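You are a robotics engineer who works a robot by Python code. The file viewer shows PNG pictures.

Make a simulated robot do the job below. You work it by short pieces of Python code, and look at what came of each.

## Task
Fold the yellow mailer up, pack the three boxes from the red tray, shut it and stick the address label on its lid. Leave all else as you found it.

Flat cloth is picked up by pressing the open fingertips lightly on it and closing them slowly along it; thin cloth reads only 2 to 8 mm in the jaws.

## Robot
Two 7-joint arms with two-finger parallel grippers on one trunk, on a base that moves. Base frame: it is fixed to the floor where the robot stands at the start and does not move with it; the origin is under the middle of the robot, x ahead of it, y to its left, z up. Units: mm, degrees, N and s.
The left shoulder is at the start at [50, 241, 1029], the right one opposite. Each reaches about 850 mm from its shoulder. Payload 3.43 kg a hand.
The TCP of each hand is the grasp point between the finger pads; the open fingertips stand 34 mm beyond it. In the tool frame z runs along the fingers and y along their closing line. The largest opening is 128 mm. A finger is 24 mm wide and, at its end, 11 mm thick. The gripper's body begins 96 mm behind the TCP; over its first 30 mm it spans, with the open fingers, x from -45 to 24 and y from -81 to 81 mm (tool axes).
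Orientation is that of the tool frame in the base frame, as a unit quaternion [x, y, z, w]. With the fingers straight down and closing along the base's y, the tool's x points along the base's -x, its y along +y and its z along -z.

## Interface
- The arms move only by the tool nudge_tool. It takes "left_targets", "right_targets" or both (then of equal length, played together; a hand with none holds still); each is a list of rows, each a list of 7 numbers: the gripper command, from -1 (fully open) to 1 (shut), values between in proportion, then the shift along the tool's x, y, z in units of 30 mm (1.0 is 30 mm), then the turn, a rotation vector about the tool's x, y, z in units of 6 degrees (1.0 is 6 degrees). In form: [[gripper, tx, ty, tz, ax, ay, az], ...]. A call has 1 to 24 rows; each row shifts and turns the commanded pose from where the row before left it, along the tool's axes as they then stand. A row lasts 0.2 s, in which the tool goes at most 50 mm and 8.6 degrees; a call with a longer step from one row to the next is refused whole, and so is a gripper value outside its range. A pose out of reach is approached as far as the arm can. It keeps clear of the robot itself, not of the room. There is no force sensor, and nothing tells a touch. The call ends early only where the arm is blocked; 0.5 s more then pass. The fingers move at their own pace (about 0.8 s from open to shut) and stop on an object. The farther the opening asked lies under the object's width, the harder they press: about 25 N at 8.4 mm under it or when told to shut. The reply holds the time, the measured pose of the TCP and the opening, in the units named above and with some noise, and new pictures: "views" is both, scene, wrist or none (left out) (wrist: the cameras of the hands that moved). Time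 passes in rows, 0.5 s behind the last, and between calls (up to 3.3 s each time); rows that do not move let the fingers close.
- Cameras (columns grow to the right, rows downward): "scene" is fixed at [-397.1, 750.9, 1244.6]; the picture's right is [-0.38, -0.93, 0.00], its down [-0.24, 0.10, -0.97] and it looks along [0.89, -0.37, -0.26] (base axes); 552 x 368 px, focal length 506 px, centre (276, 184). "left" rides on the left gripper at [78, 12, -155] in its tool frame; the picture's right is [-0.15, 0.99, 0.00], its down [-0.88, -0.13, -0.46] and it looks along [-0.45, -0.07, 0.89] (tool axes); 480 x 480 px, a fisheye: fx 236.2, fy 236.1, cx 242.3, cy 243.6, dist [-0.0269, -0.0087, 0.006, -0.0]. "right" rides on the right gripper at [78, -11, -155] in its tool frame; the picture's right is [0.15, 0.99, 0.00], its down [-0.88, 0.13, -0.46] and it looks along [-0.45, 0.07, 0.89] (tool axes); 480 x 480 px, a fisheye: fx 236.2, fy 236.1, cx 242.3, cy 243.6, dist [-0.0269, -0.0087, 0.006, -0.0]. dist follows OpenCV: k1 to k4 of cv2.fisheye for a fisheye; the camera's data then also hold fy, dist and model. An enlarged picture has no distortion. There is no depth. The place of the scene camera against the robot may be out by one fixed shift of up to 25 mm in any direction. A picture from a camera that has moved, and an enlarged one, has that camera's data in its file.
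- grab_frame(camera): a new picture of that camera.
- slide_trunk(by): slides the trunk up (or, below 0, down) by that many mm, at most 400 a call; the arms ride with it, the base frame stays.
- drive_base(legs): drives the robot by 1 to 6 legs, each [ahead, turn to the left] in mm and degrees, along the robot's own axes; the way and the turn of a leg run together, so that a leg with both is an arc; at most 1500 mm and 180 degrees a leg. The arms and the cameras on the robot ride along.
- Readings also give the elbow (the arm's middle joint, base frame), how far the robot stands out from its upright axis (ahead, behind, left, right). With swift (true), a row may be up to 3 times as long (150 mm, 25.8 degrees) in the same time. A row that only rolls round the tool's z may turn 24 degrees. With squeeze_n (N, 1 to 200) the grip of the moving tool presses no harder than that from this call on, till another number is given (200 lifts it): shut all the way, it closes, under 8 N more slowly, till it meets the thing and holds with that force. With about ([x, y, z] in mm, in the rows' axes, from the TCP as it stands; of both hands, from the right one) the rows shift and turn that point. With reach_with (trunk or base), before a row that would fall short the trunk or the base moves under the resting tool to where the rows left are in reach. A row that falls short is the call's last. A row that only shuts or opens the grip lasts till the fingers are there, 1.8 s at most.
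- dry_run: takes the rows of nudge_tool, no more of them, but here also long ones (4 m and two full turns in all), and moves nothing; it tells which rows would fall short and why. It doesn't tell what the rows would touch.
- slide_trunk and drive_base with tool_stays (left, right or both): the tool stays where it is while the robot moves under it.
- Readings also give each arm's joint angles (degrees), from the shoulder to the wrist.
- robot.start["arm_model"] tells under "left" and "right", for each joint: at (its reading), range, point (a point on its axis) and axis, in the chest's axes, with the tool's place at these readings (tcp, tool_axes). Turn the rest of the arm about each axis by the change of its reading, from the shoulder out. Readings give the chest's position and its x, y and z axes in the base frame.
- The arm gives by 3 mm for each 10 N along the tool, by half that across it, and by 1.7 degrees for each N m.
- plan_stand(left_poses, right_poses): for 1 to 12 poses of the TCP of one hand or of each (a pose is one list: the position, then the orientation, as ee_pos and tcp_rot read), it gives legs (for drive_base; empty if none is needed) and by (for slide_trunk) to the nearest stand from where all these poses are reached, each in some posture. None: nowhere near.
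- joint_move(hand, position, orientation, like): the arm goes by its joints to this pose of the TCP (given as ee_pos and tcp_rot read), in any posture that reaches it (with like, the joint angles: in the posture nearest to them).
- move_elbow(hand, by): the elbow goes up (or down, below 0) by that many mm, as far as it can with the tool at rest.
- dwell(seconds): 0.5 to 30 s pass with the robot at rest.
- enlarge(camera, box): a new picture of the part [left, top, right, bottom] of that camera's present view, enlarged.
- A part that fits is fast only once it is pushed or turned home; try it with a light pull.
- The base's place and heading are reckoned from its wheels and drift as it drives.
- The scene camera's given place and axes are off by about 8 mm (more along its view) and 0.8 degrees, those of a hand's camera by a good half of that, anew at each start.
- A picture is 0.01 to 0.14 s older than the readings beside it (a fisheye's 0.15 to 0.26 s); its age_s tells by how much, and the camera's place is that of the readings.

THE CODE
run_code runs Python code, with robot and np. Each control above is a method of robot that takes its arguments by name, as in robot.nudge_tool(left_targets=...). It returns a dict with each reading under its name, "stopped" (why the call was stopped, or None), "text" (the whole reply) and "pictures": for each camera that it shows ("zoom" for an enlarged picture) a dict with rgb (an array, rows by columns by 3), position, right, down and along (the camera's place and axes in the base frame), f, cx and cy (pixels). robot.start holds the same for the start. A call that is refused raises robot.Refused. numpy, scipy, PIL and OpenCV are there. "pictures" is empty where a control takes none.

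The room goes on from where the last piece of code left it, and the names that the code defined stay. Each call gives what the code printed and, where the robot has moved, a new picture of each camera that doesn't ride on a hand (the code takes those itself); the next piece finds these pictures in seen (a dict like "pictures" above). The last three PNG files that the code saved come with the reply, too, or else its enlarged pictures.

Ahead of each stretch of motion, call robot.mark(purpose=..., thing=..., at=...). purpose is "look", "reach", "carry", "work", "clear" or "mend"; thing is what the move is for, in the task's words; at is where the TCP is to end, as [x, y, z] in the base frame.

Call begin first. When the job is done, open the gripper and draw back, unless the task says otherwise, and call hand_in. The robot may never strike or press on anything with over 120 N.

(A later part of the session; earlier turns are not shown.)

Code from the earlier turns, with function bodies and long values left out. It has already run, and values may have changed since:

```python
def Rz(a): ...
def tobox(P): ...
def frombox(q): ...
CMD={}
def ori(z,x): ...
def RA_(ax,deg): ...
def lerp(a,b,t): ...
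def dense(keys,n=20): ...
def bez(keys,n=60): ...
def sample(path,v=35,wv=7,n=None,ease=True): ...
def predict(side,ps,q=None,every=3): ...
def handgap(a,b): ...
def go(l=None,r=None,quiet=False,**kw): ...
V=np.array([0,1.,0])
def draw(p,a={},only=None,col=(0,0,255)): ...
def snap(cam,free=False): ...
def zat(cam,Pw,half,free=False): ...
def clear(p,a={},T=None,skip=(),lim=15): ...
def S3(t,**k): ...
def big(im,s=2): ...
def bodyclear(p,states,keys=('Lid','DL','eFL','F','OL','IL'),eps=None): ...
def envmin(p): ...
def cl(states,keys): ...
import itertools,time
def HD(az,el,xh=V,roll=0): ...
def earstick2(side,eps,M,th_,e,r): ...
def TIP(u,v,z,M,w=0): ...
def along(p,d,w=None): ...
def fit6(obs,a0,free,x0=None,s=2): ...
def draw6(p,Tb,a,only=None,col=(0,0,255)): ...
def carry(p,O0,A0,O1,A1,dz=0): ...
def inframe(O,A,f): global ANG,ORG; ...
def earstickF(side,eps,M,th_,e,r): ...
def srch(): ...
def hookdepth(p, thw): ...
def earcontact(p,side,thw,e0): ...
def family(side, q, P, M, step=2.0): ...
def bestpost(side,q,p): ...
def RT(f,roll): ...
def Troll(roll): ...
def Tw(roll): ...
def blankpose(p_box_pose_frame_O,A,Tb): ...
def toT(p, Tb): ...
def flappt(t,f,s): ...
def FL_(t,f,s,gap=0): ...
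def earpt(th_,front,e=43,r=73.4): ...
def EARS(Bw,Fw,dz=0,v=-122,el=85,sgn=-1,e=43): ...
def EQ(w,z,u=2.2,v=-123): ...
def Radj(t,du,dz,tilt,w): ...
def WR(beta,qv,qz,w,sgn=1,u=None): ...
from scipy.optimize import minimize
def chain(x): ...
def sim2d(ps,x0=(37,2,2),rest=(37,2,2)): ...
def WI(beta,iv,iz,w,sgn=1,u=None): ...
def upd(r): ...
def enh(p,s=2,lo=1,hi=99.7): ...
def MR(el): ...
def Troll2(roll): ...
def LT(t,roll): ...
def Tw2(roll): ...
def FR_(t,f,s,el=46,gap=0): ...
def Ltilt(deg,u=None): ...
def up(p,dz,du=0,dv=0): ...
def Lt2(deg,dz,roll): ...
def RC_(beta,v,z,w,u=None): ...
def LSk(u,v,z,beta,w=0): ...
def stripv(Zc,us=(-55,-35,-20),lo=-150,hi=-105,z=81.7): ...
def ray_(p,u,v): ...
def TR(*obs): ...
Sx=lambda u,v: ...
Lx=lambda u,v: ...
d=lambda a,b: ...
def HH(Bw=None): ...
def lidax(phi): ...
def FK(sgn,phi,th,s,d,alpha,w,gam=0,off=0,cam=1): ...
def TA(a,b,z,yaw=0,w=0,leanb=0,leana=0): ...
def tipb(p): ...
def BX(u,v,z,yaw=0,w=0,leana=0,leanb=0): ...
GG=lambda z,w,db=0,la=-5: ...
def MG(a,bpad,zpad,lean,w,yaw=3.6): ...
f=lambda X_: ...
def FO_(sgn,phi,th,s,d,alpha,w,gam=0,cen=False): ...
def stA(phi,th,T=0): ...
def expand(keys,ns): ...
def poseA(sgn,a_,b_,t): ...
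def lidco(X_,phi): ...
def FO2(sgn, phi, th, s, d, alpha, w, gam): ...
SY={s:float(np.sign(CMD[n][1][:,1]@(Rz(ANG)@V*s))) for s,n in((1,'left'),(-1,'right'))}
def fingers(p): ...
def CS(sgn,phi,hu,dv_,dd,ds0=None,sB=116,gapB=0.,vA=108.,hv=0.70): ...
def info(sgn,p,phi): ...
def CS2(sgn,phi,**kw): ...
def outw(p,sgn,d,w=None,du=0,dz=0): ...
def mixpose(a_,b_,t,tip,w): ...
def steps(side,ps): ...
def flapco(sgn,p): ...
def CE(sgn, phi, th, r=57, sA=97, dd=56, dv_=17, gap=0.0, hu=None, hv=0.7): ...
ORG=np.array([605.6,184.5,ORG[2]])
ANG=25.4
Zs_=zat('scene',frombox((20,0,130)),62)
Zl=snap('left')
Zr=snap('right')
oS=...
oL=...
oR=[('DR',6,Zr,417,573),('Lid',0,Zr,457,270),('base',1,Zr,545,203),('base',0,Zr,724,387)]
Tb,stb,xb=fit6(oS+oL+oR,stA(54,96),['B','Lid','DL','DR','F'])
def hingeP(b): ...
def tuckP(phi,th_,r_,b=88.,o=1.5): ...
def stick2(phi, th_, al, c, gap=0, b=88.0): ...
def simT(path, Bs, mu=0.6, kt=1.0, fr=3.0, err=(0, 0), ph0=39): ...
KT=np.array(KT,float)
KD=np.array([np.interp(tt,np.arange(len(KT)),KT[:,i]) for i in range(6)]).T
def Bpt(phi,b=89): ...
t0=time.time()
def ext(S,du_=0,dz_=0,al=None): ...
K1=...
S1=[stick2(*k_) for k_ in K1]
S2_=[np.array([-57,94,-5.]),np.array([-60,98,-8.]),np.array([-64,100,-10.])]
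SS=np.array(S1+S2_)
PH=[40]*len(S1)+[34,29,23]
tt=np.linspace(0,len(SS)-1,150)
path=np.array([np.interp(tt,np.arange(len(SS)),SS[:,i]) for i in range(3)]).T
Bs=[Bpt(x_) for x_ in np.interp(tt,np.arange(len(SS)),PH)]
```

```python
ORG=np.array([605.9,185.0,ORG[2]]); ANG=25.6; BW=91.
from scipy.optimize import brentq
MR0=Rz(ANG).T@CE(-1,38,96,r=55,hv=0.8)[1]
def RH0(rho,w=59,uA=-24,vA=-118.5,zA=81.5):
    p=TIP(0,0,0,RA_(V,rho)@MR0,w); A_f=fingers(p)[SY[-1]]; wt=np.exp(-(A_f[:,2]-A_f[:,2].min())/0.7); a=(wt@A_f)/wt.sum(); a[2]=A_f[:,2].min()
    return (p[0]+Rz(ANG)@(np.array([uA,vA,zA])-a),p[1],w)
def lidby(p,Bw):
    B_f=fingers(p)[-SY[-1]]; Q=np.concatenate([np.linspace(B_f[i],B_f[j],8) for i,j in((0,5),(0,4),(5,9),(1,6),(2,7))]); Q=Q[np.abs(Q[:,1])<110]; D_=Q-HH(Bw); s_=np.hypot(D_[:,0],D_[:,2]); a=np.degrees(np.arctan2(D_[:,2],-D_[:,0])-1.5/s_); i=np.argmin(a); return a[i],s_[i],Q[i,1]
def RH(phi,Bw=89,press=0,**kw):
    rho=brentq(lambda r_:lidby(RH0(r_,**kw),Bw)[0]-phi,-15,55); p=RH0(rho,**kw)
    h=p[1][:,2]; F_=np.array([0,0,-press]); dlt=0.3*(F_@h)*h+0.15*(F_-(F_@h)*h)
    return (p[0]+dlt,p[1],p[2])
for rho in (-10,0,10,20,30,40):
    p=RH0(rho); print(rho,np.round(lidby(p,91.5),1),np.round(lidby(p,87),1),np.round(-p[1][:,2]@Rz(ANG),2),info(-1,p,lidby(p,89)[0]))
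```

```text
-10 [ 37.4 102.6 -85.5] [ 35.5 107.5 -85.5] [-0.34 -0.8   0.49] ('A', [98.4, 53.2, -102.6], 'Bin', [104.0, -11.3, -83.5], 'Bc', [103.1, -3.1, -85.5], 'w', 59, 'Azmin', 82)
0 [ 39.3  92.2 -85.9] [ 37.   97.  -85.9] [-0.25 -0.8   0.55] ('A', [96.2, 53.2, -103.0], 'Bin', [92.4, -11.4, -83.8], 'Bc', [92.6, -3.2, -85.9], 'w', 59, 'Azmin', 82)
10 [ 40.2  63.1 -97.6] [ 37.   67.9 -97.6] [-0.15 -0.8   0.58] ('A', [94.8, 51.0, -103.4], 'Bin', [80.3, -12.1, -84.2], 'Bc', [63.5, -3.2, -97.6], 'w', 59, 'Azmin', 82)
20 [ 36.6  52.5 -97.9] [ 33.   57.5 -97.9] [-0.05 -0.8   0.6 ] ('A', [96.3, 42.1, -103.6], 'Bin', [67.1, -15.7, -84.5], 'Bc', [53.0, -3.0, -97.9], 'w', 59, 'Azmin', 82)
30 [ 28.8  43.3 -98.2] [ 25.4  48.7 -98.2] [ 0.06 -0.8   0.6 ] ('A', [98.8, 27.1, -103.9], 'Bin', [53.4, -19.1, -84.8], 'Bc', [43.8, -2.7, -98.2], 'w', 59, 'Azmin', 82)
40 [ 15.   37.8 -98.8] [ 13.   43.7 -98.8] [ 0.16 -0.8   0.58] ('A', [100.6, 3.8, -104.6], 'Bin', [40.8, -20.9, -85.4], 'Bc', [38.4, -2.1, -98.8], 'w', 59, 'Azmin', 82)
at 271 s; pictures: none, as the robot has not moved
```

```python
def SP(S,be,v_=-30,w=0):
    a=np.radians(S[2]); b_=np.radians(be); ax=np.array([np.sin(a),0,np.cos(a)]); nn_=np.array([np.cos(a),0,-np.sin(a)])
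    h=np.cos(b_)*ax+np.sin(b_)*V; M_=ori(-h,-nn_)
    low=(w/2+9.5)*np.sin(b_)
    tip=np.array([S[0],v_,S[1]])-12*nn_+ax*low
    return TIP(*tip,M_,w)
BW=87.
Lk=[CE(1,ph,96,r=55) for ph in (50,46,43,42,42,42)]
Rk=[CE(-1,50,96,r=55,hv=.73),CE(-1,46,96,r=55,hv=.76),CE(-1,42,96,r=55,hv=.79),RH0(1,zA=84,vA=-119.3)]
def pressed(p,F_):
    h=p[1][:,2]; F_=np.array([0,0,-F_]); return (p[0]+0.3*(F_@h)*h+0.15*(F_-(F_@h)*h),p[1],p[2])
RHOLD=RH0(2,vA=-119); Rk+=[pressed(RHOLD,10),pressed(RHOLD,30)]
print(steps('left',Lk),steps('right',Rk),[tipb(p) for p in Rk])
predict('right',Rk+[RH0(r_,vA=-119) for r_ in range(5,36,5)],every=3)
BW=91.
for be0 in (30,45):
    print('beta',be0)
    st_=SP(S1[0],be0); o1=along(Lk[-1],-55)
    way=sample(bez([Lk[-1],o1,up(lerp(o1,st_,0.3),70,0,40),up(lerp(o1,st_,0.75),45),st_]),40,8)
    fold=[SP(S_,np.interp(S_[2],[0,56],[15,be0])) for S_ in SS]
    predict('left',Lk+way+sample(dense(fold),20,6),every=4)
```

```text
(np.float64(7.500827792586804), np.float64(2.009028034106638)) (np.float64(7.923433206827039), np.float64(5.921647736127141)) [array([   5.7, -103.6,  129.2]), array([   2.2, -103.2,  124.1]), array([  -1.1, -102.7,  119.1]), array([  -6.1, -100.6,  115.1]), array([ -5.4, -99.6, 110.3]), array([ -5.1, -98.3, 106.4])]
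right 0 [ 62  36 -64 105 -87  59 102] err 0 elbow ab [ 373. -602. 1103.] wrist [ 580. -393. 1165.]
right 3 [ 54  40 -62 108 -86  50  87] err 0 elbow ab [ 341. -613. 1078.] wrist [ 557. -409. 1123.]
right 6 [ 55  38 -63 105 -84  53  88] err 0 elbow ab [ 349. -608. 1079.] wrist [ 570. -408. 1123.]
right 9 [ 59  32 -63  93 -75  64  92] err 0 elbow ab [ 379. -586. 1086.] wrist [ 618. -409. 1126.]
right 12 [ 62  26 -65  79 -68  74  95] err 0 elbow ab [ 406. -560. 1092.] wrist [ 665. -409. 1116.]
beta 30
left 0 [ 44  96 -56 125 121 -40  84] err 0 elbow ab [ 350.  387. 1239.] wrist [ 577.  201. 1173.]
left 4 [ 42  99 -59 128 120 -33  79] err 0 elbow ab [ 342.  388. 1247.] wrist [ 559.  201. 1155.]
left 8 [ 50  98 -49 122 136 -60  76] err 0 elbow ab [ 343.  388. 1245.] wrist [ 589.  215. 1237.]
left 12 [ 60  62 -44 109 134 -91  92] err 0 elbow ab [ 486.  312. 1150.] wrist [ 671.  101. 1258.]
left 16 [ 62  45 -51  99 134 -98  90] err 0 elbow ab [ 536.  240. 1120.] wrist [ 707.   13. 1218.]
left 20 [ 61  47 -54 114 116 -93  87] err 0 elbow ab [ 530.  251. 1123.] wrist [ 640.  -10. 1222.]
left 24 [ 64  46 -60 124  95 -91  89] err 0 elbow ab [ 535.  246. 1127.] wrist [ 584.  -36. 1219.]
left 28 [ 66  44 -66 135  73 -93  96] err 0 elbow ab [ 543.  235. 1132.] wrist [ 518.  -52. 1216.]
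left 29 [ 67  44 -66 138  71 -94  98] err 0 elbow ab [ 544.  234. 1132.] wrist [ 505.  -53. 1216.]
beta 45
left 0 [ 44  96 -56 125 121 -40  84] err 0 elbow ab [ 350.  387. 1239.] wrist [ 577.  201. 1173.]
left 4 [ 42  99 -59 128 120 -33  79] err 0 elbow ab [ 342.  388. 1247.] wrist [ 559.  201. 1155.]
left 8 [ 50 100 -52 123 139 -57  72] err 0 elbow ab [ 331.  389. 1254.] wrist [ 580.  221. 1231.]
left 12 [ 55  67 -46 113 139 -79  86] err 0 elbow ab [ 462.  331. 1154.] wrist [ 653.  112. 1228.]
left 16 [ 54  58 -51 112 135 -81  83] err 0 elbow ab [ 489.  300. 1126.] wrist [ 660.   61. 1193.]
left 20 [ 59  56 -55 120 116 -82  82] err 0 elbow ab [ 504.  287. 1131.] wrist [ 621.   21. 1208.]
left 24 [ 65  50 -62 126  95 -85  87] err 0 elbow ab [ 527.  262. 1137.] wrist [ 580.  -24. 1214.]
left 28 [ 69  45 -69 135  74 -91  97] err 0 elbow ab [ 545.  238. 1144.] wrist [ 518.  -52. 1216.]
left 29 [ 70  45 -70 138  72 -91  99] err 0 elbow ab [ 546.  236. 1144.] wrist [ 505.  -53. 1216.]
at 271 s; pictures: none, as the robot has not moved
```

```python
robot.mark(purpose='work',thing='lid of the mailer',at=[float(x) for x in Rk[-1][0]])
go(Lk,Rk)
Zs_=zat('scene',frombox((0,0,120)),62); Zl=snap('left'); Zr=snap('right')
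enh(Zs_,2).save('a.png'); enh(Zl,2).save('b.png'); enh(Zr,2).save('c.png')
```

```text
left tcp box [ -6.56 126.56 137.57] off [ 0.77 -1.22 -0.86] rot off [-0.02 -0.3  -0.26] w 59.3 q [ 42  98 -59 128 121 -33  79] elbow ab [ 341.  383. 1247.]
right tcp box [ -13.27 -125.6   131.37] off [-0.37 -0.08  6.14] rot off [ 0.31 -0.12 -0.06] w 57.3 q [ 53  39 -62 108 -86  51  87] elbow ab [ 344. -614. 1076.]
t 272.5 chest [226.7, -48.7, 1218.8]
at 273 s; pictures: scene, a.png, b.png, c.png
```

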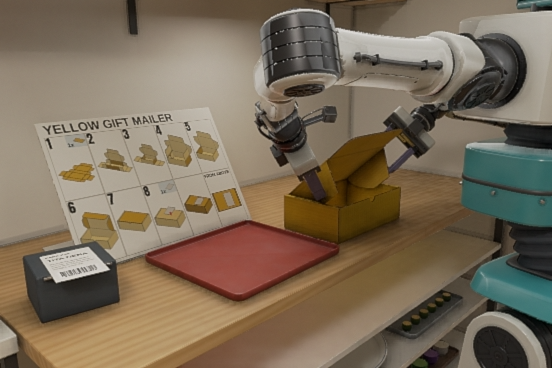

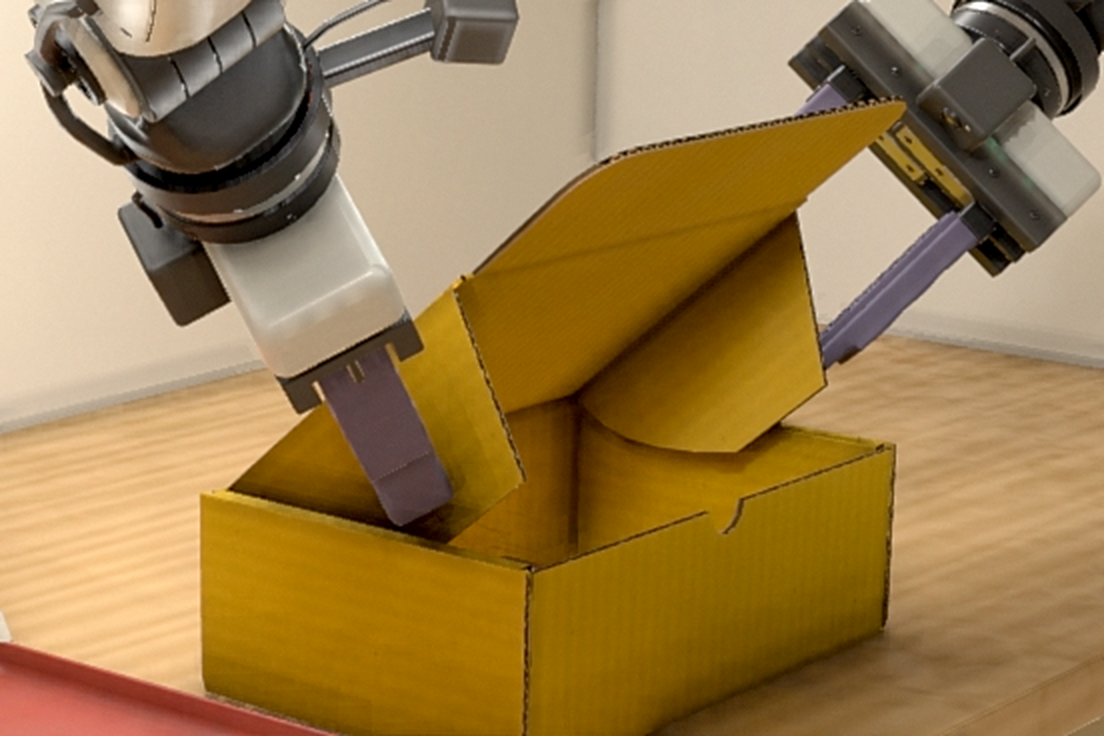

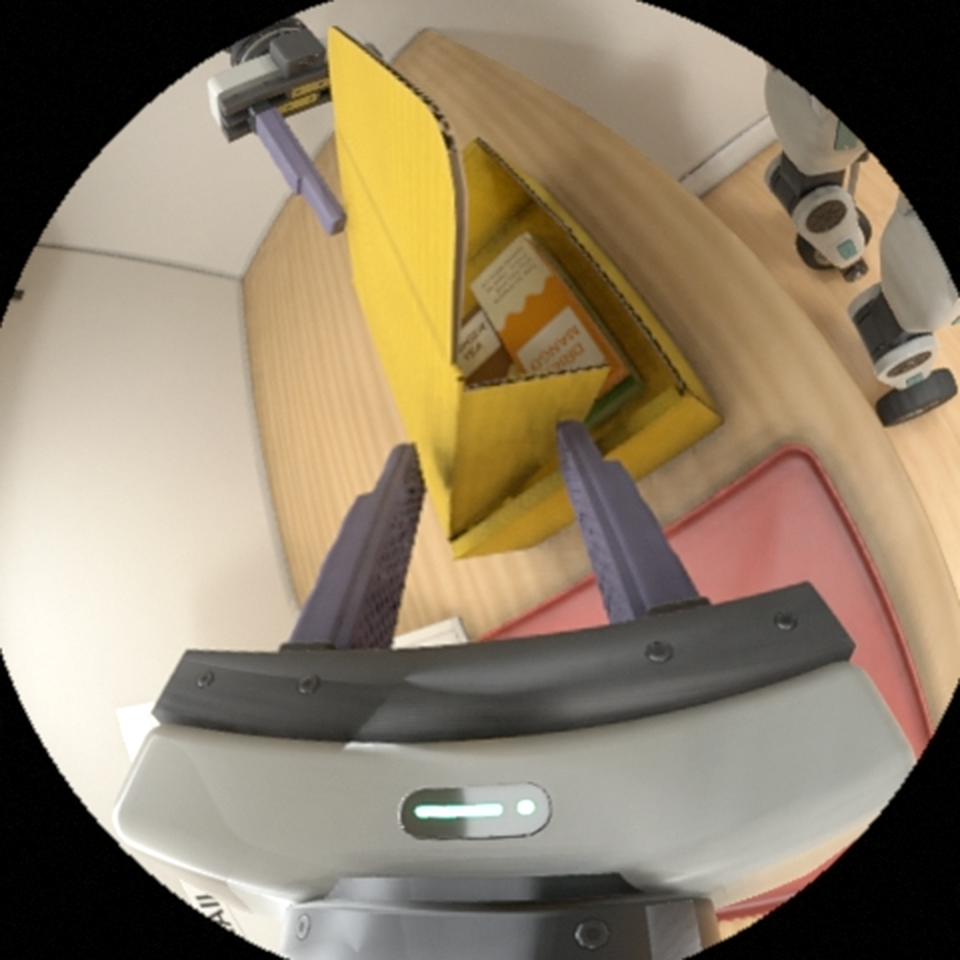

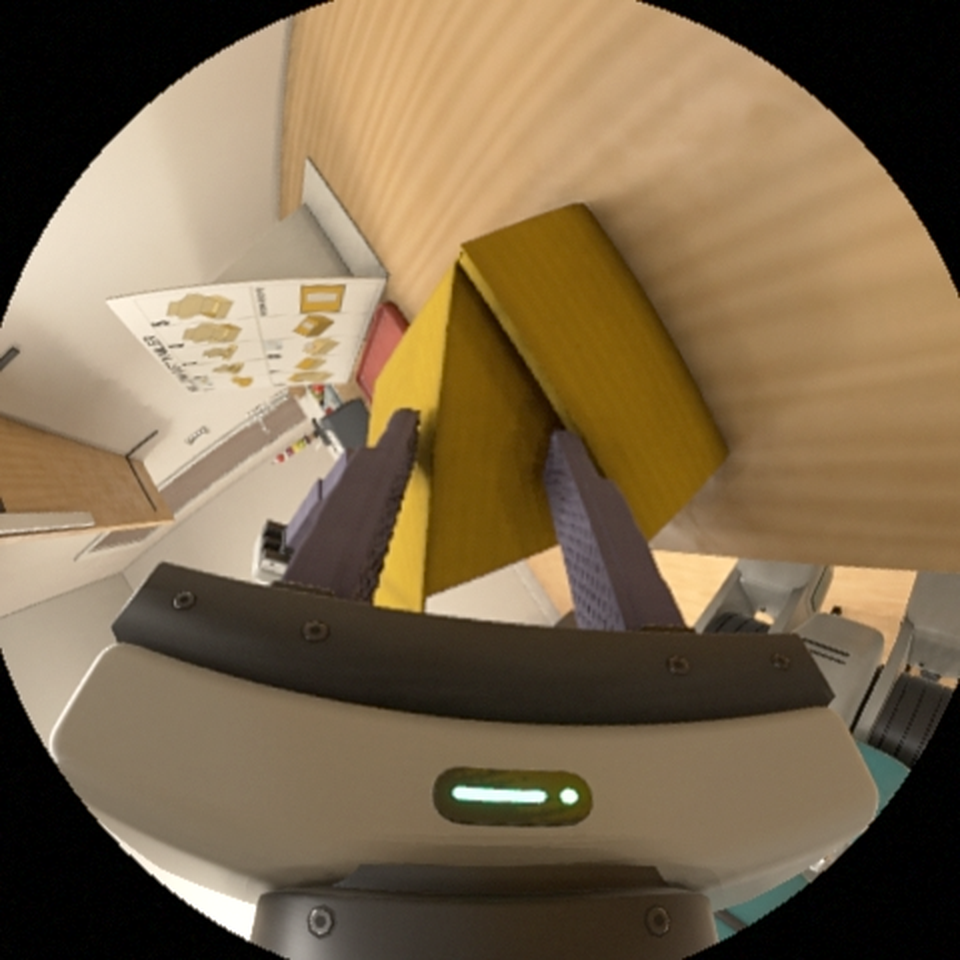

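```python
oS=[('Lid',1,Zs_,807,200),('Lid',2,Zs_,457,282),('DR',5,Zs_,826,385),('DR',4,Zs_,738,451),('DL',5,Zs_,524,480),('F',2,Zs_,529,569),('F',1,Zs_,887,447),('F',0,Zs_,882,627),('Lid',0,Zs_,577,393),('base',2,Zs_,205,690)]
oL=[('Lid',2,Zl,455,373),('DL',6,Zl,465,385),('DL',5,Zl,608,367),('F',1,Zl,479,141),('F',2,Zl,684,392),('Lid',3,Zl,450,542),('T',2,Zl,333,28)]
oR=[('DR',6,Zr,428,597),('Lid',0,Zr,457,262),('base',1,Zr,584,203),('base',0,Zr,728,458)]
Tb,stb,xb=fit6(oS+oL+oR,stA(39,96),['B','Lid','DL','DR','F','T'])
print('phi',180-stb['B']-stb['Lid'])
big(draw6(Zs_,Tb,stb),2).save('a.png');big(draw6(Zl,Tb,stb),2).save('b.png');big(draw6(Zr,Tb,stb),2).save('c.png')
```

```text
x [601.5 184.1   1.   24.6   0.2   0.1] ab [623. -91.   0.] {'F': 90.1, 'B': 90.9, 'Lid': 48.8, 'eFL': 90, 'eBL': 90, 'OL': 90, 'IL': 180, 'eFR': 90, 'eBR': 90, 'OR': 90, 'IR': 180, 'DL': 98.6, 'DR': 100.8, 'T': -0.2} 
 res [-0.4  0.4  1.8 -0.4  0.1  0.5 -0.1  0.6  0.2  0.7 -0.1  0.   0.4 -1.  -1.3  1.4 -2.4 -0.7  0.1 -2.1  1.2  2.5 -2.   3.1  0.5 -0.6 -0.8 -0.3 -0.1 -0.6  0.4
 -1.7 -0.2 -1.7 -1.3  0.4  1.4 -0.3  0.8  1.2  0.5 -0.5]
phi 40.3
at 273 s; pictures: a.png, b.png, c.png
```

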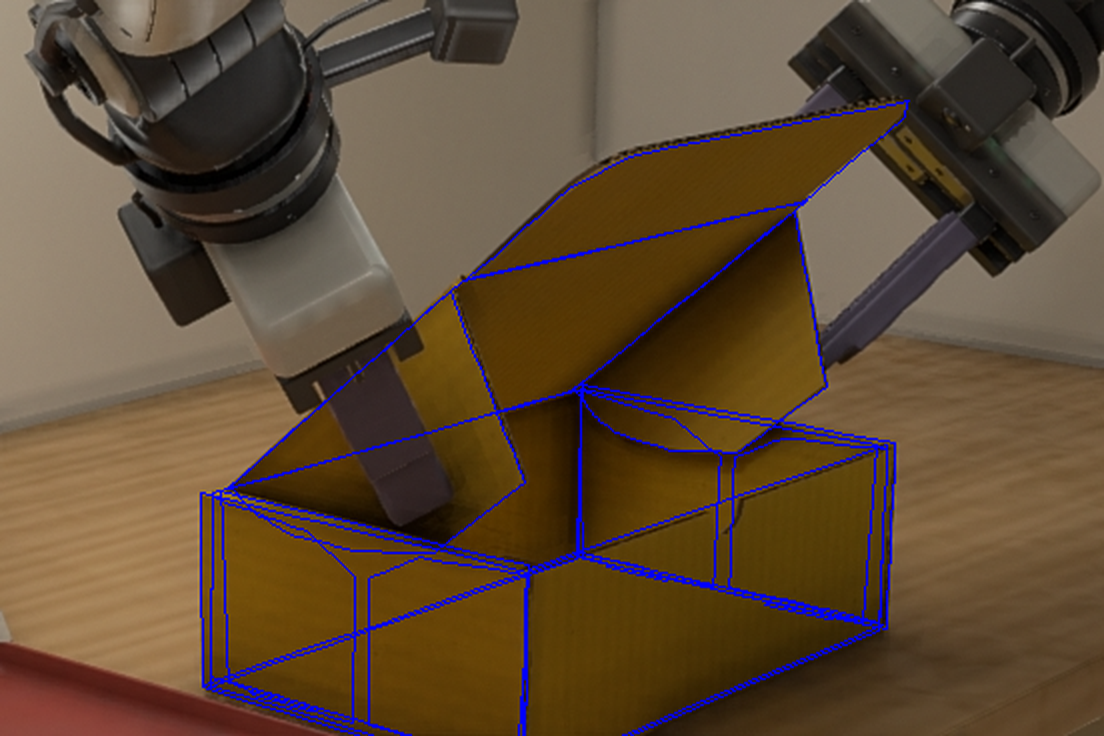

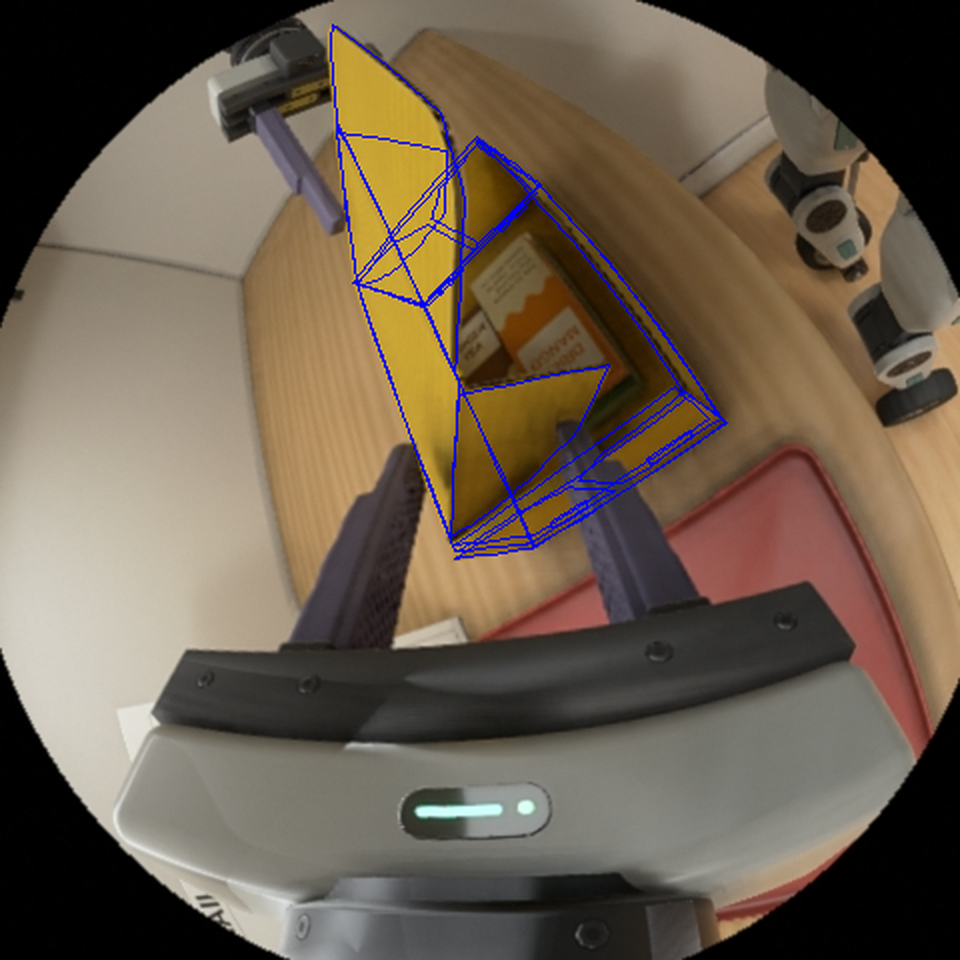

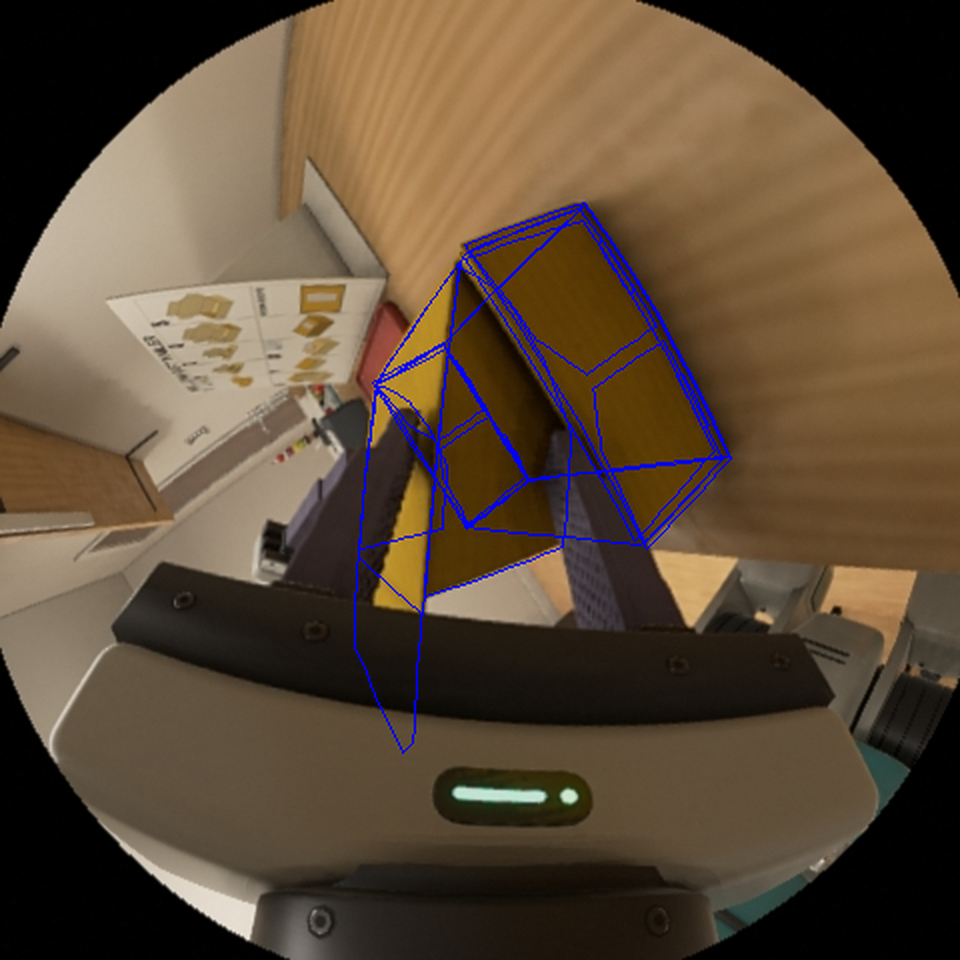

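```python
RA_w=frombox((-24,-119,81.5))
ORG=np.array([601.7,184.0,ORG[2]]); ANG=24.8; BW=91.
RAb=tobox(RA_w); print(np.round(RAb,1))
stN={**stA(40.3,88),'DR':100}
def beta(al): return np.interp(al,[0,56],[15,38])
K1=[(40.3,0,56,20,9,91),(40.3,0,56,20,0,91),(40.3,15,52,21,0,91),(40,35,42,21,0,90),(39,55,30,20,0,88),(38.5,75,19,18,0,87),(38.5,92,10,16,0,87),(38.5,104,3,15,0,87),(38.5,113,-2,14,0,87)]
S1=[stick2(*k_) for k_ in K1]
FOLDP=[SP(S_,beta(S_[2]),-35) for S_ in S1]
p0=CMD['left']; st_=FOLDP[0]; o1=along(p0,-50)
wl=lambda p,w_:(p[0],p[1],w_)
k2=mixpose(o1,st_,0.35,(-30,170,225),30); k3=mixpose(o1,st_,0.8,(-105,70,265),0); k4=mixpose(o1,st_,1,(-112,-20,248),0)
way=sample(bez([p0,o1,k2,k3,k4,st_]),40,8)
print(len(way),steps('left',way))
for p in way: print(tipb(p),round(p[2]),clear(p,stN,lim=14),round(handgap(p,CMD['right'])),{k:round(v_) for k,v_ in envmin(p).items() if v_<60})
predict('left',way+sample(dense(FOLDP),20,6),every=4)
for k_,p in zip(K1,FOLDP):
    BW=k_[5]; print(k_[:3],tipb(p),clear(p,{**stA(k_[0],88,k_[1])},lim=14),round(handgap(p,CMD['right'])))
BW=91.
```

```text
[ -18.1 -120.2   81.5]
10 (np.float64(38.37388322316461), np.float64(7.688561388064415))
[ -1.9 116.1 131.3] 58 ['DL/f+ 6'] 179 {}
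[-16.6 128.3 163.6] 49 [] 197 {}
[-32.2 125.4 188.7] 39 [] 203 {}
[-48.  113.7 208.4] 30 ['T/f+ 12'] 204 {}
[-63.9  95.3 224.1] 21 ['T/f+ 4'] 197 {}
[-79.8  70.6 236.1] 13 ['T/f+ 5'] 188 {}
[-95.1  38.9 243.7] 7 ['T/f+ 6'] 178 {}
[-107.7    3.2  244.8] 2 ['T/f+ 13'] 167 {}
[-114.4  -23.5  239.9] 0 ['T/f- 13'] 152 {}
[-117.1  -35.   234. ] 0 ['T/f- 9'] 143 {}
left 0 [ 44 102 -59 127 128 -36  73] err 0 elbow ab [ 329.  388. 1259.] wrist [ 559.  216. 1171.]
left 4 [ 52  87 -46 114 141 -79  75] err 0 elbow ab [ 384.  378. 1212.] wrist [ 630.  209. 1245.]
left 8 [ 59  54 -50 106 138 -89  88] err 0 elbow ab [ 508.  281. 1131.] wrist [ 683.   53. 1220.]
left 12 [ 59  52 -53 111 129 -87  85] err 0 elbow ab [ 511.  275. 1124.] wrist [ 658.   25. 1206.]
left 16 [ 62  51 -58 121 109 -86  85] err 0 elbow ab [ 521.  266. 1131.] wrist [ 607.  -10. 1215.]
left 20 [ 67  46 -66 128  86 -89  91] err 0 elbow ab [ 540.  242. 1137.] wrist [ 558.  -48. 1213.]
left 22 [ 68  45 -68 130  79 -90  93] err 0 elbow ab [ 543.  236. 1138.] wrist [ 545.  -55. 1210.]
(40.3, 0, 56) [-117.1  -35.   234. ] ['T/f- 9'] 143
(40.3, 0, 56) [-112.   -35.   226.6] ['T/f- 0'] 141
(40.3, 15, 52) [-123.7  -35.   208.7] ['T/f- 1'] 135
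(40, 35, 42) [-130.2  -35.   179.6] ['T/f+ 1'] 122
(39, 55, 30) [-125.8  -35.   147.3] ['T/f+ 1'] 108
(38.5, 75, 19) [-112.   -35.   120.6] ['T/f+ 1'] 96
(38.5, 92, 10) [-95.1 -35.  104.1] ['T/f- 1'] 80
(38.5, 104, 3) [-80.7 -35.   95. ] ['F/f+ 12', 'T/f+ 1'] 70
(38.5, 113, -2) [-69.  -35.   90.6] ['F/f+ 8', 'T/f- 1'] 64
at 273 s; pictures: none, as the robot has not moved
```

```python
k2=mixpose(o1,st_,0.35,(-25,185,245),25); k3=mixpose(o1,st_,0.8,(-105,85,290),0); k4=mixpose(o1,st_,1,(-120,-20,255),0)
way=sample(bez([p0,o1,k2,k3,k4,st_]),42,8)
print(len(way),steps('left',way),[clear(p,stN,lim=14) for p in way])
robot.mark(purpose='reach',thing='tuck flap of the mailer lid',at=[float(x) for x in way[-1][0]])
go(way,None)
Zs_=zat('scene',frombox((-30,0,150)),70); Zl=snap('left'); Zr=snap('right')
enh(Zs_,2).save('a.png'); big(draw(Zl,stN,only=['T','Lid','F']),2).save('b.png'); big(draw(Zs_,stN,only=['T','Lid','F']),2).save('c.png')
```

```text
11 (np.float64(37.03579786261912), np.float64(7.0704027230887)) [['DL/f+ 6'], [], [], [], [], [], [], [], [], [], ['T/f- 9']]
left tcp box [-95.39 -14.53 249.07] off [-0.54 -0.46  0.04] rot off [ 0.14 -0.1   0.01] w 8.9 q [ 62  53 -55 106 139 -87  87] elbow ab [ 516.  276. 1136.]
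right tcp box [  -7.16 -126.35  131.37] off [-0.24  0.19  6.14] rot off [ 0.31 -0.11 -0.06] w 57.5 q [ 54  39 -62 108 -86  51  88] elbow ab [ 344. -609. 1073.]
t 275.7 chest [227.1, -49.2, 1217.1]
at 276 s; pictures: scene, a.png, b.png, c.png
```

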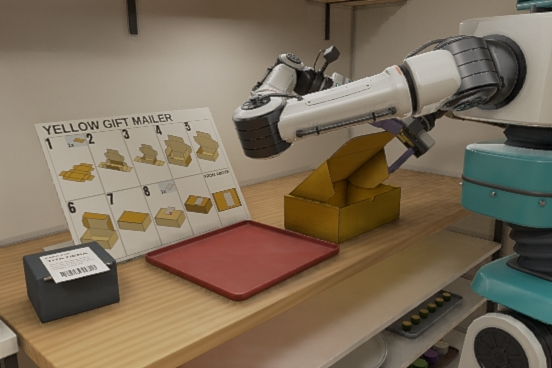

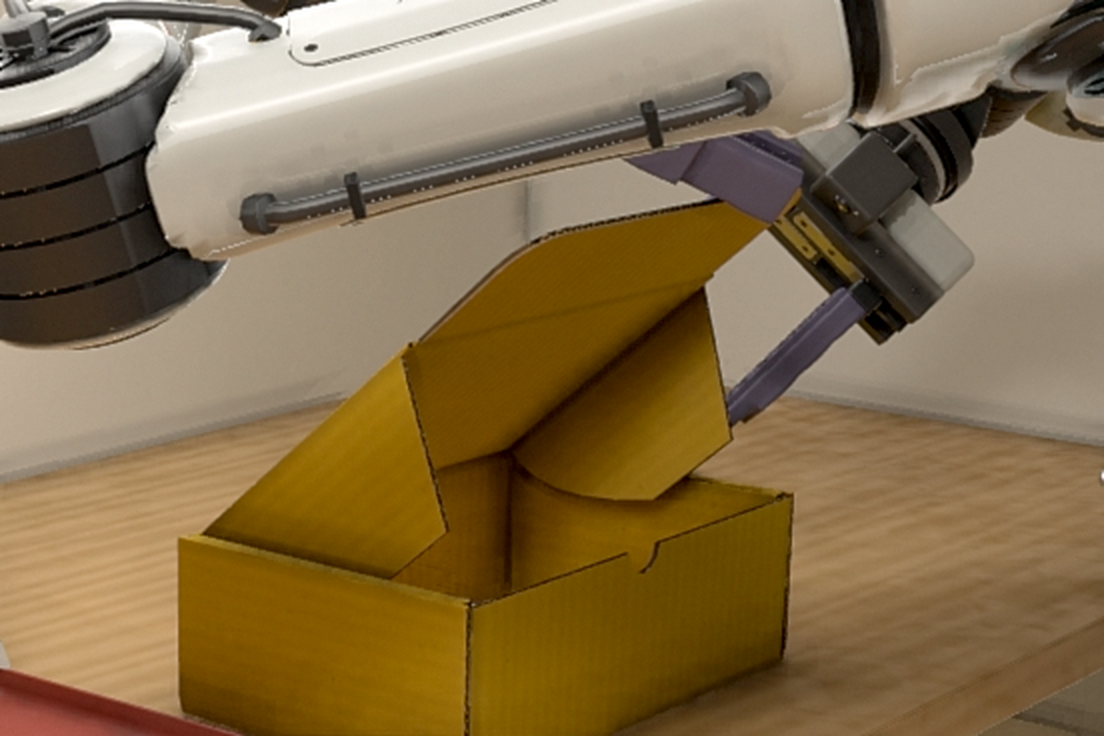

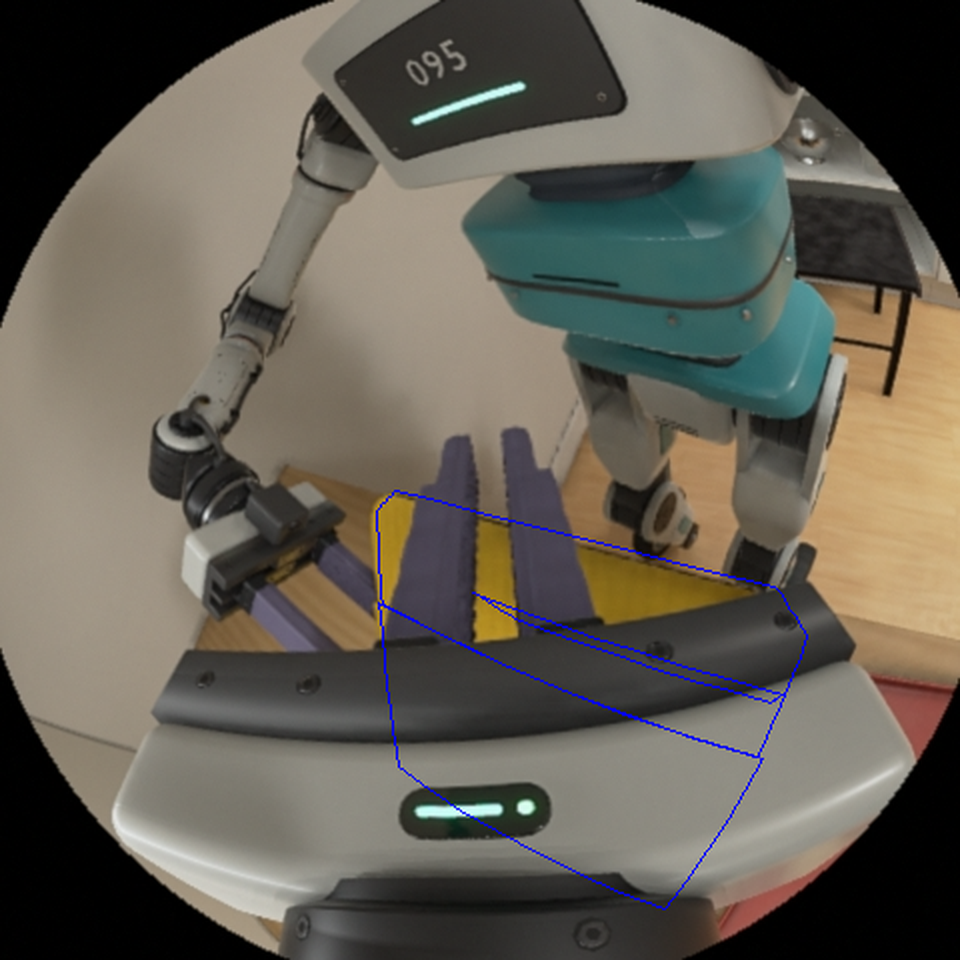

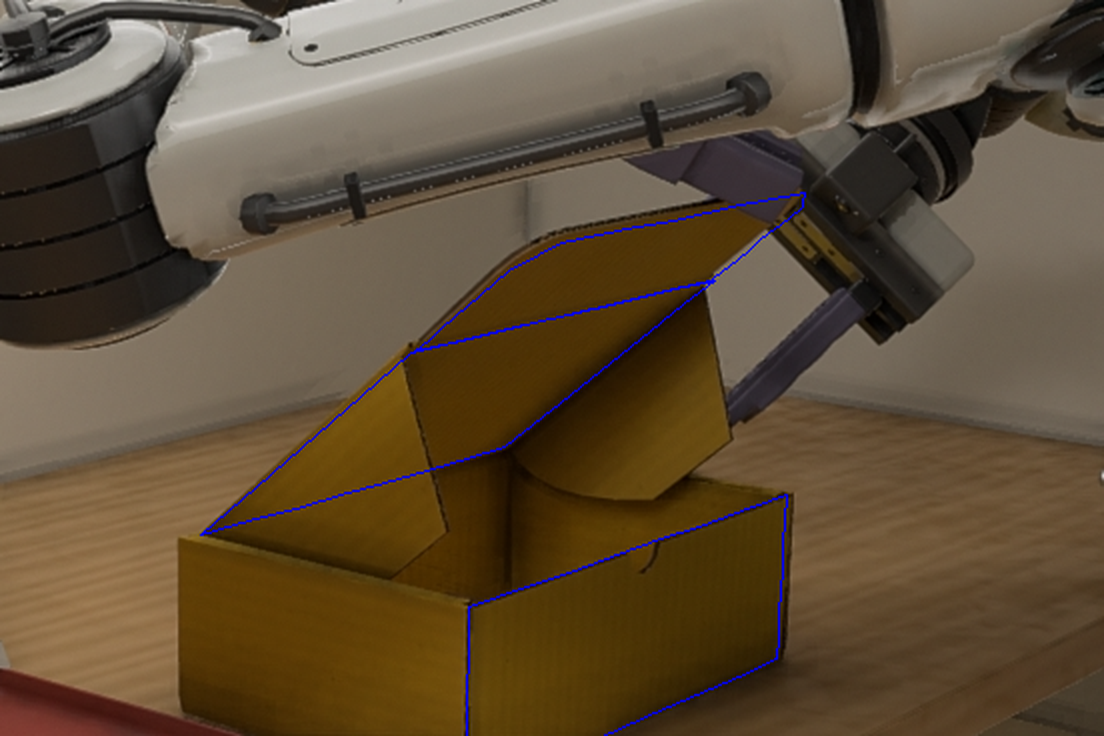

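```python
K1=[(40.7,0,56,20,0,91),(40.5,15,52,21,0,91),(40,35,42,21,0,90),(39.2,55,30,20,0,88),(38.7,75,19,18,0,87),(38.7,92,10,16,0,87),(38.7,104,3,15,0,87),(38.7,113,-2,14,0,87)]
K1=np.array(K1,float); ths_=[0,6,14,24,35,46,57,68,79,89,98,106,112]
KK_=[tuple(np.interp(t_,K1[:,1],K1[:,i]) for i in range(6)) for t_ in ths_]
fold=[SP(stick2(*k_),beta(k_[2]),-35) for k_ in KK_]
print(steps('left',fold))
robot.mark(purpose='work',thing='tuck flap of the mailer lid',at=[float(x) for x in fold[-1][0]])
go(fold,None)
Zs_=zat('scene',frombox((-30,0,120)),62); Zl=snap('left'); Zr=snap('right')
enh(Zs_,2).save('a.png'); enh(Zl,2).save('b.png'); enh(Zr,2).save('c.png')
```

```text
(np.float64(14.884115451388519), np.float64(7.134412711349949))
left tcp box [-71.84 -25.3  123.67] off [-0.8   0.9  -0.59] rot off [ 0.16 -0.27 -0.23] w 0.1 q [ 70  45 -70 130  80 -88  93] elbow ab [ 546.  240. 1143.]
right tcp box [  -6.68 -126.02  128.07] off [0.24 0.51 2.84] rot off [ 0.19 -0.27 -0.16] w 58.6 q [ 53  39 -63 108 -86  50  88] elbow ab [ 342. -610. 1074.]
t 278.9 chest [227.0, -48.8, 1217.1]
at 279 s; pictures: scene, a.png, b.png, c.png
```

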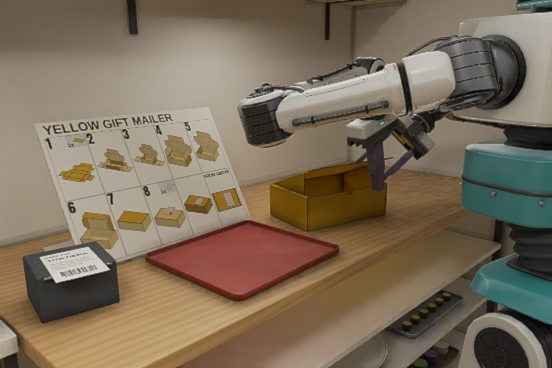

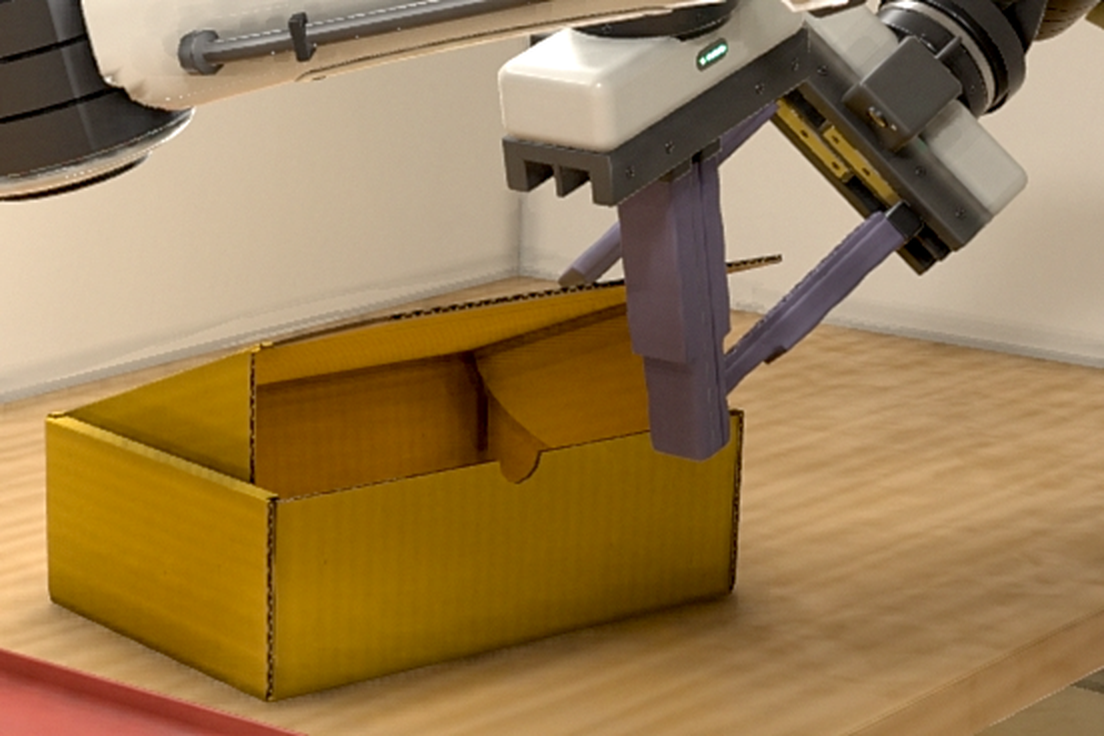

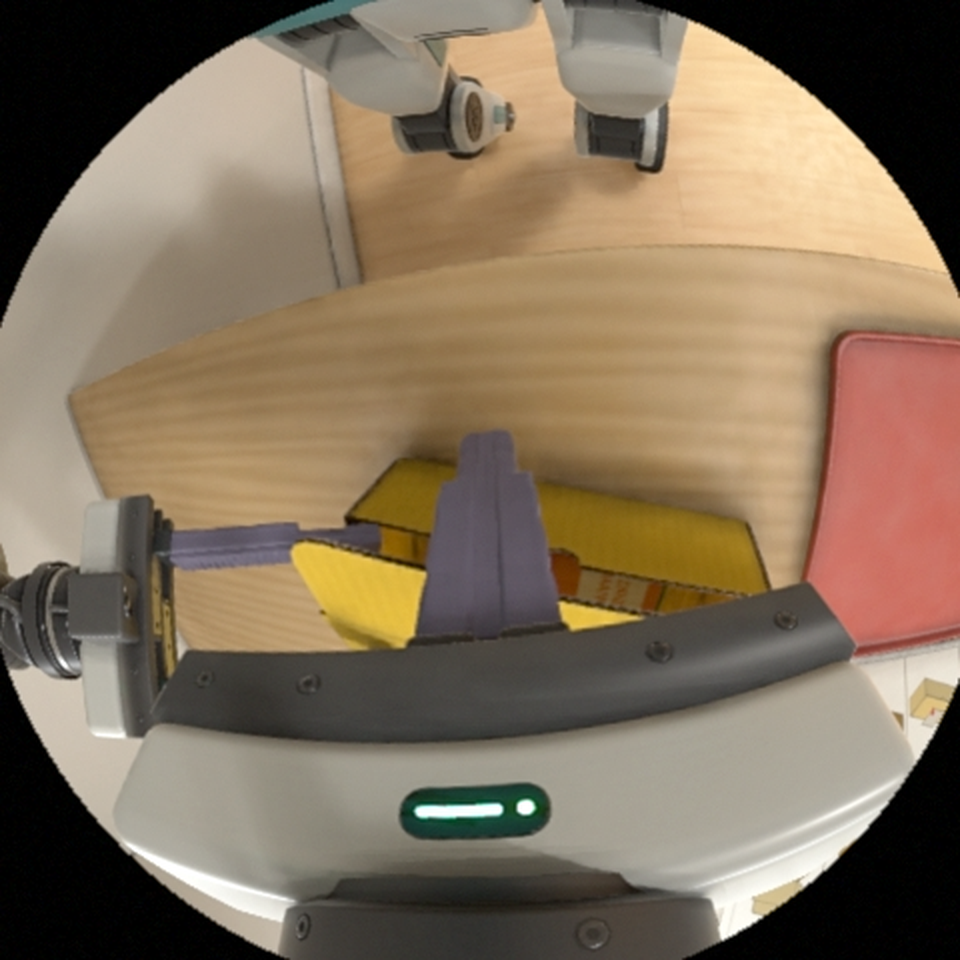

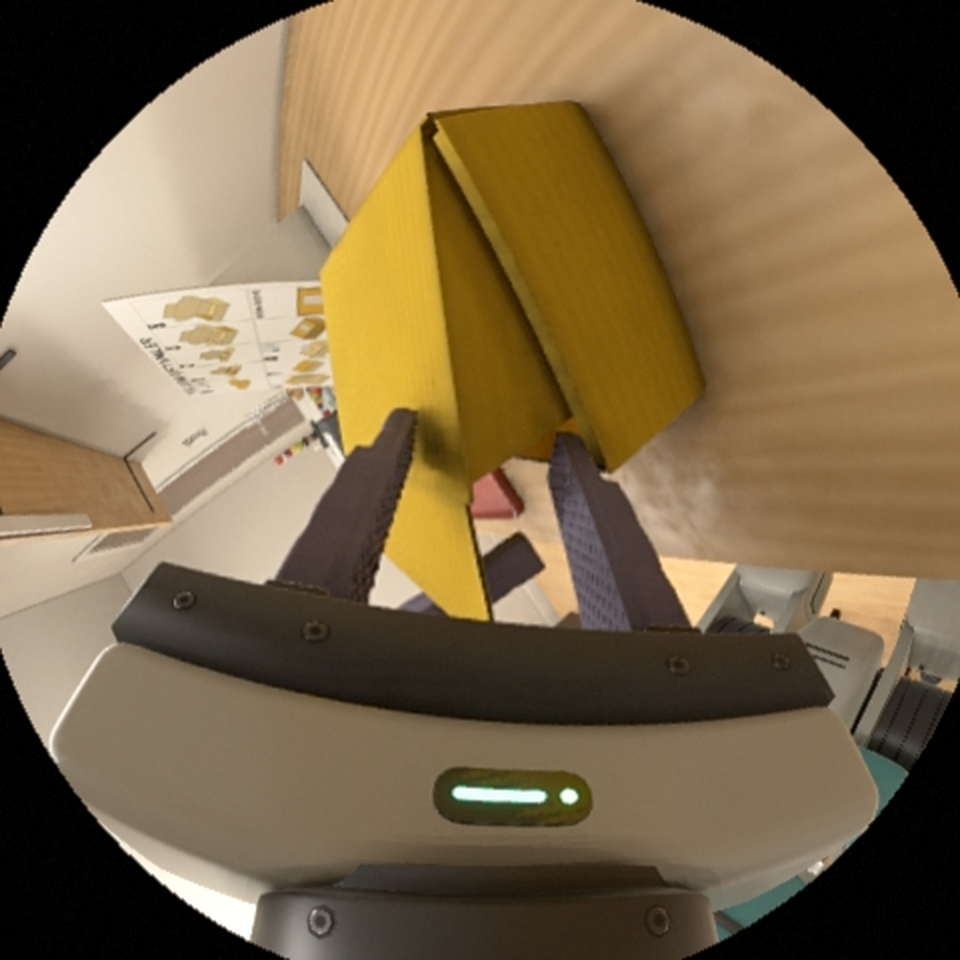

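```python
oS=[('Lid',2,Zs_,253,349),('F',2,Zs_,272,500),('F',1,Zs_,738,413),('F',0,Zs_,732,590),('F',3,Zs_,270,697),('base',2,Zs_,51,598),('Lid',3,Zs_,68,414),('Lid',0,Zs_,475,350),('T',2,Zs_,778,258)]
oL=[('F',1,Zl,347,520),('F',0,Zl,400,460),('F',3,Zl,748,522),('T',2,Zl,303,542),('Lid',1,Zl,320,612)]
oR=[('Lid',1,Zr,470,500),('Lid',0,Zr,424,128),('base',1,Zr,577,102),('base',0,Zr,706,388),('F',1,Zr,607,468),('Lid',3,Zr,321,272)]
Tb,stb,xb=fit6(oS+oL+oR,stA(20,88,5),['B','Lid','F','T'],x0=[650,210,0,20,0,0])
print('phi',180-stb['B']-stb['Lid'])
big(draw6(Zs_,Tb,stb),2).save('a.png');big(draw6(Zl,Tb,stb),2).save('b.png');big(draw6(Zr,Tb,stb),2).save('c.png')
```

```text
x [676.7 186.7   1.2  11.5   0.3  -0.3] ab [ 692. -120.    0.] {'F': 89.1, 'B': 86.4, 'Lid': 72.1, 'eFL': 90, 'eBL': 90, 'OL': 90, 'IL': 180, 'eFR': 90, 'eBR': 90, 'OR': 90, 'IR': 180, 'DL': 88, 'DR': 88, 'T': 3.6} 
 res [ 2.1 -1.4  0.4 -0.4 -1.7 -1.9 -3.  -0.5  0.5 -0.2  0.  -1.  -1.3  0.  -1.3 -2.4  0.5 -2.   1.3 -1.6  1.8 -2.9 -4.3 -2.1  1.4 -1.2  0.1 -0.2  0.9  0.6  0.6
 -1.5  1.5 -0.4 -1.4 -0.8 -1.5  0.8  1.8 -0.9]
phi 21.5
at 279 s; pictures: a.png, b.png, c.png
```

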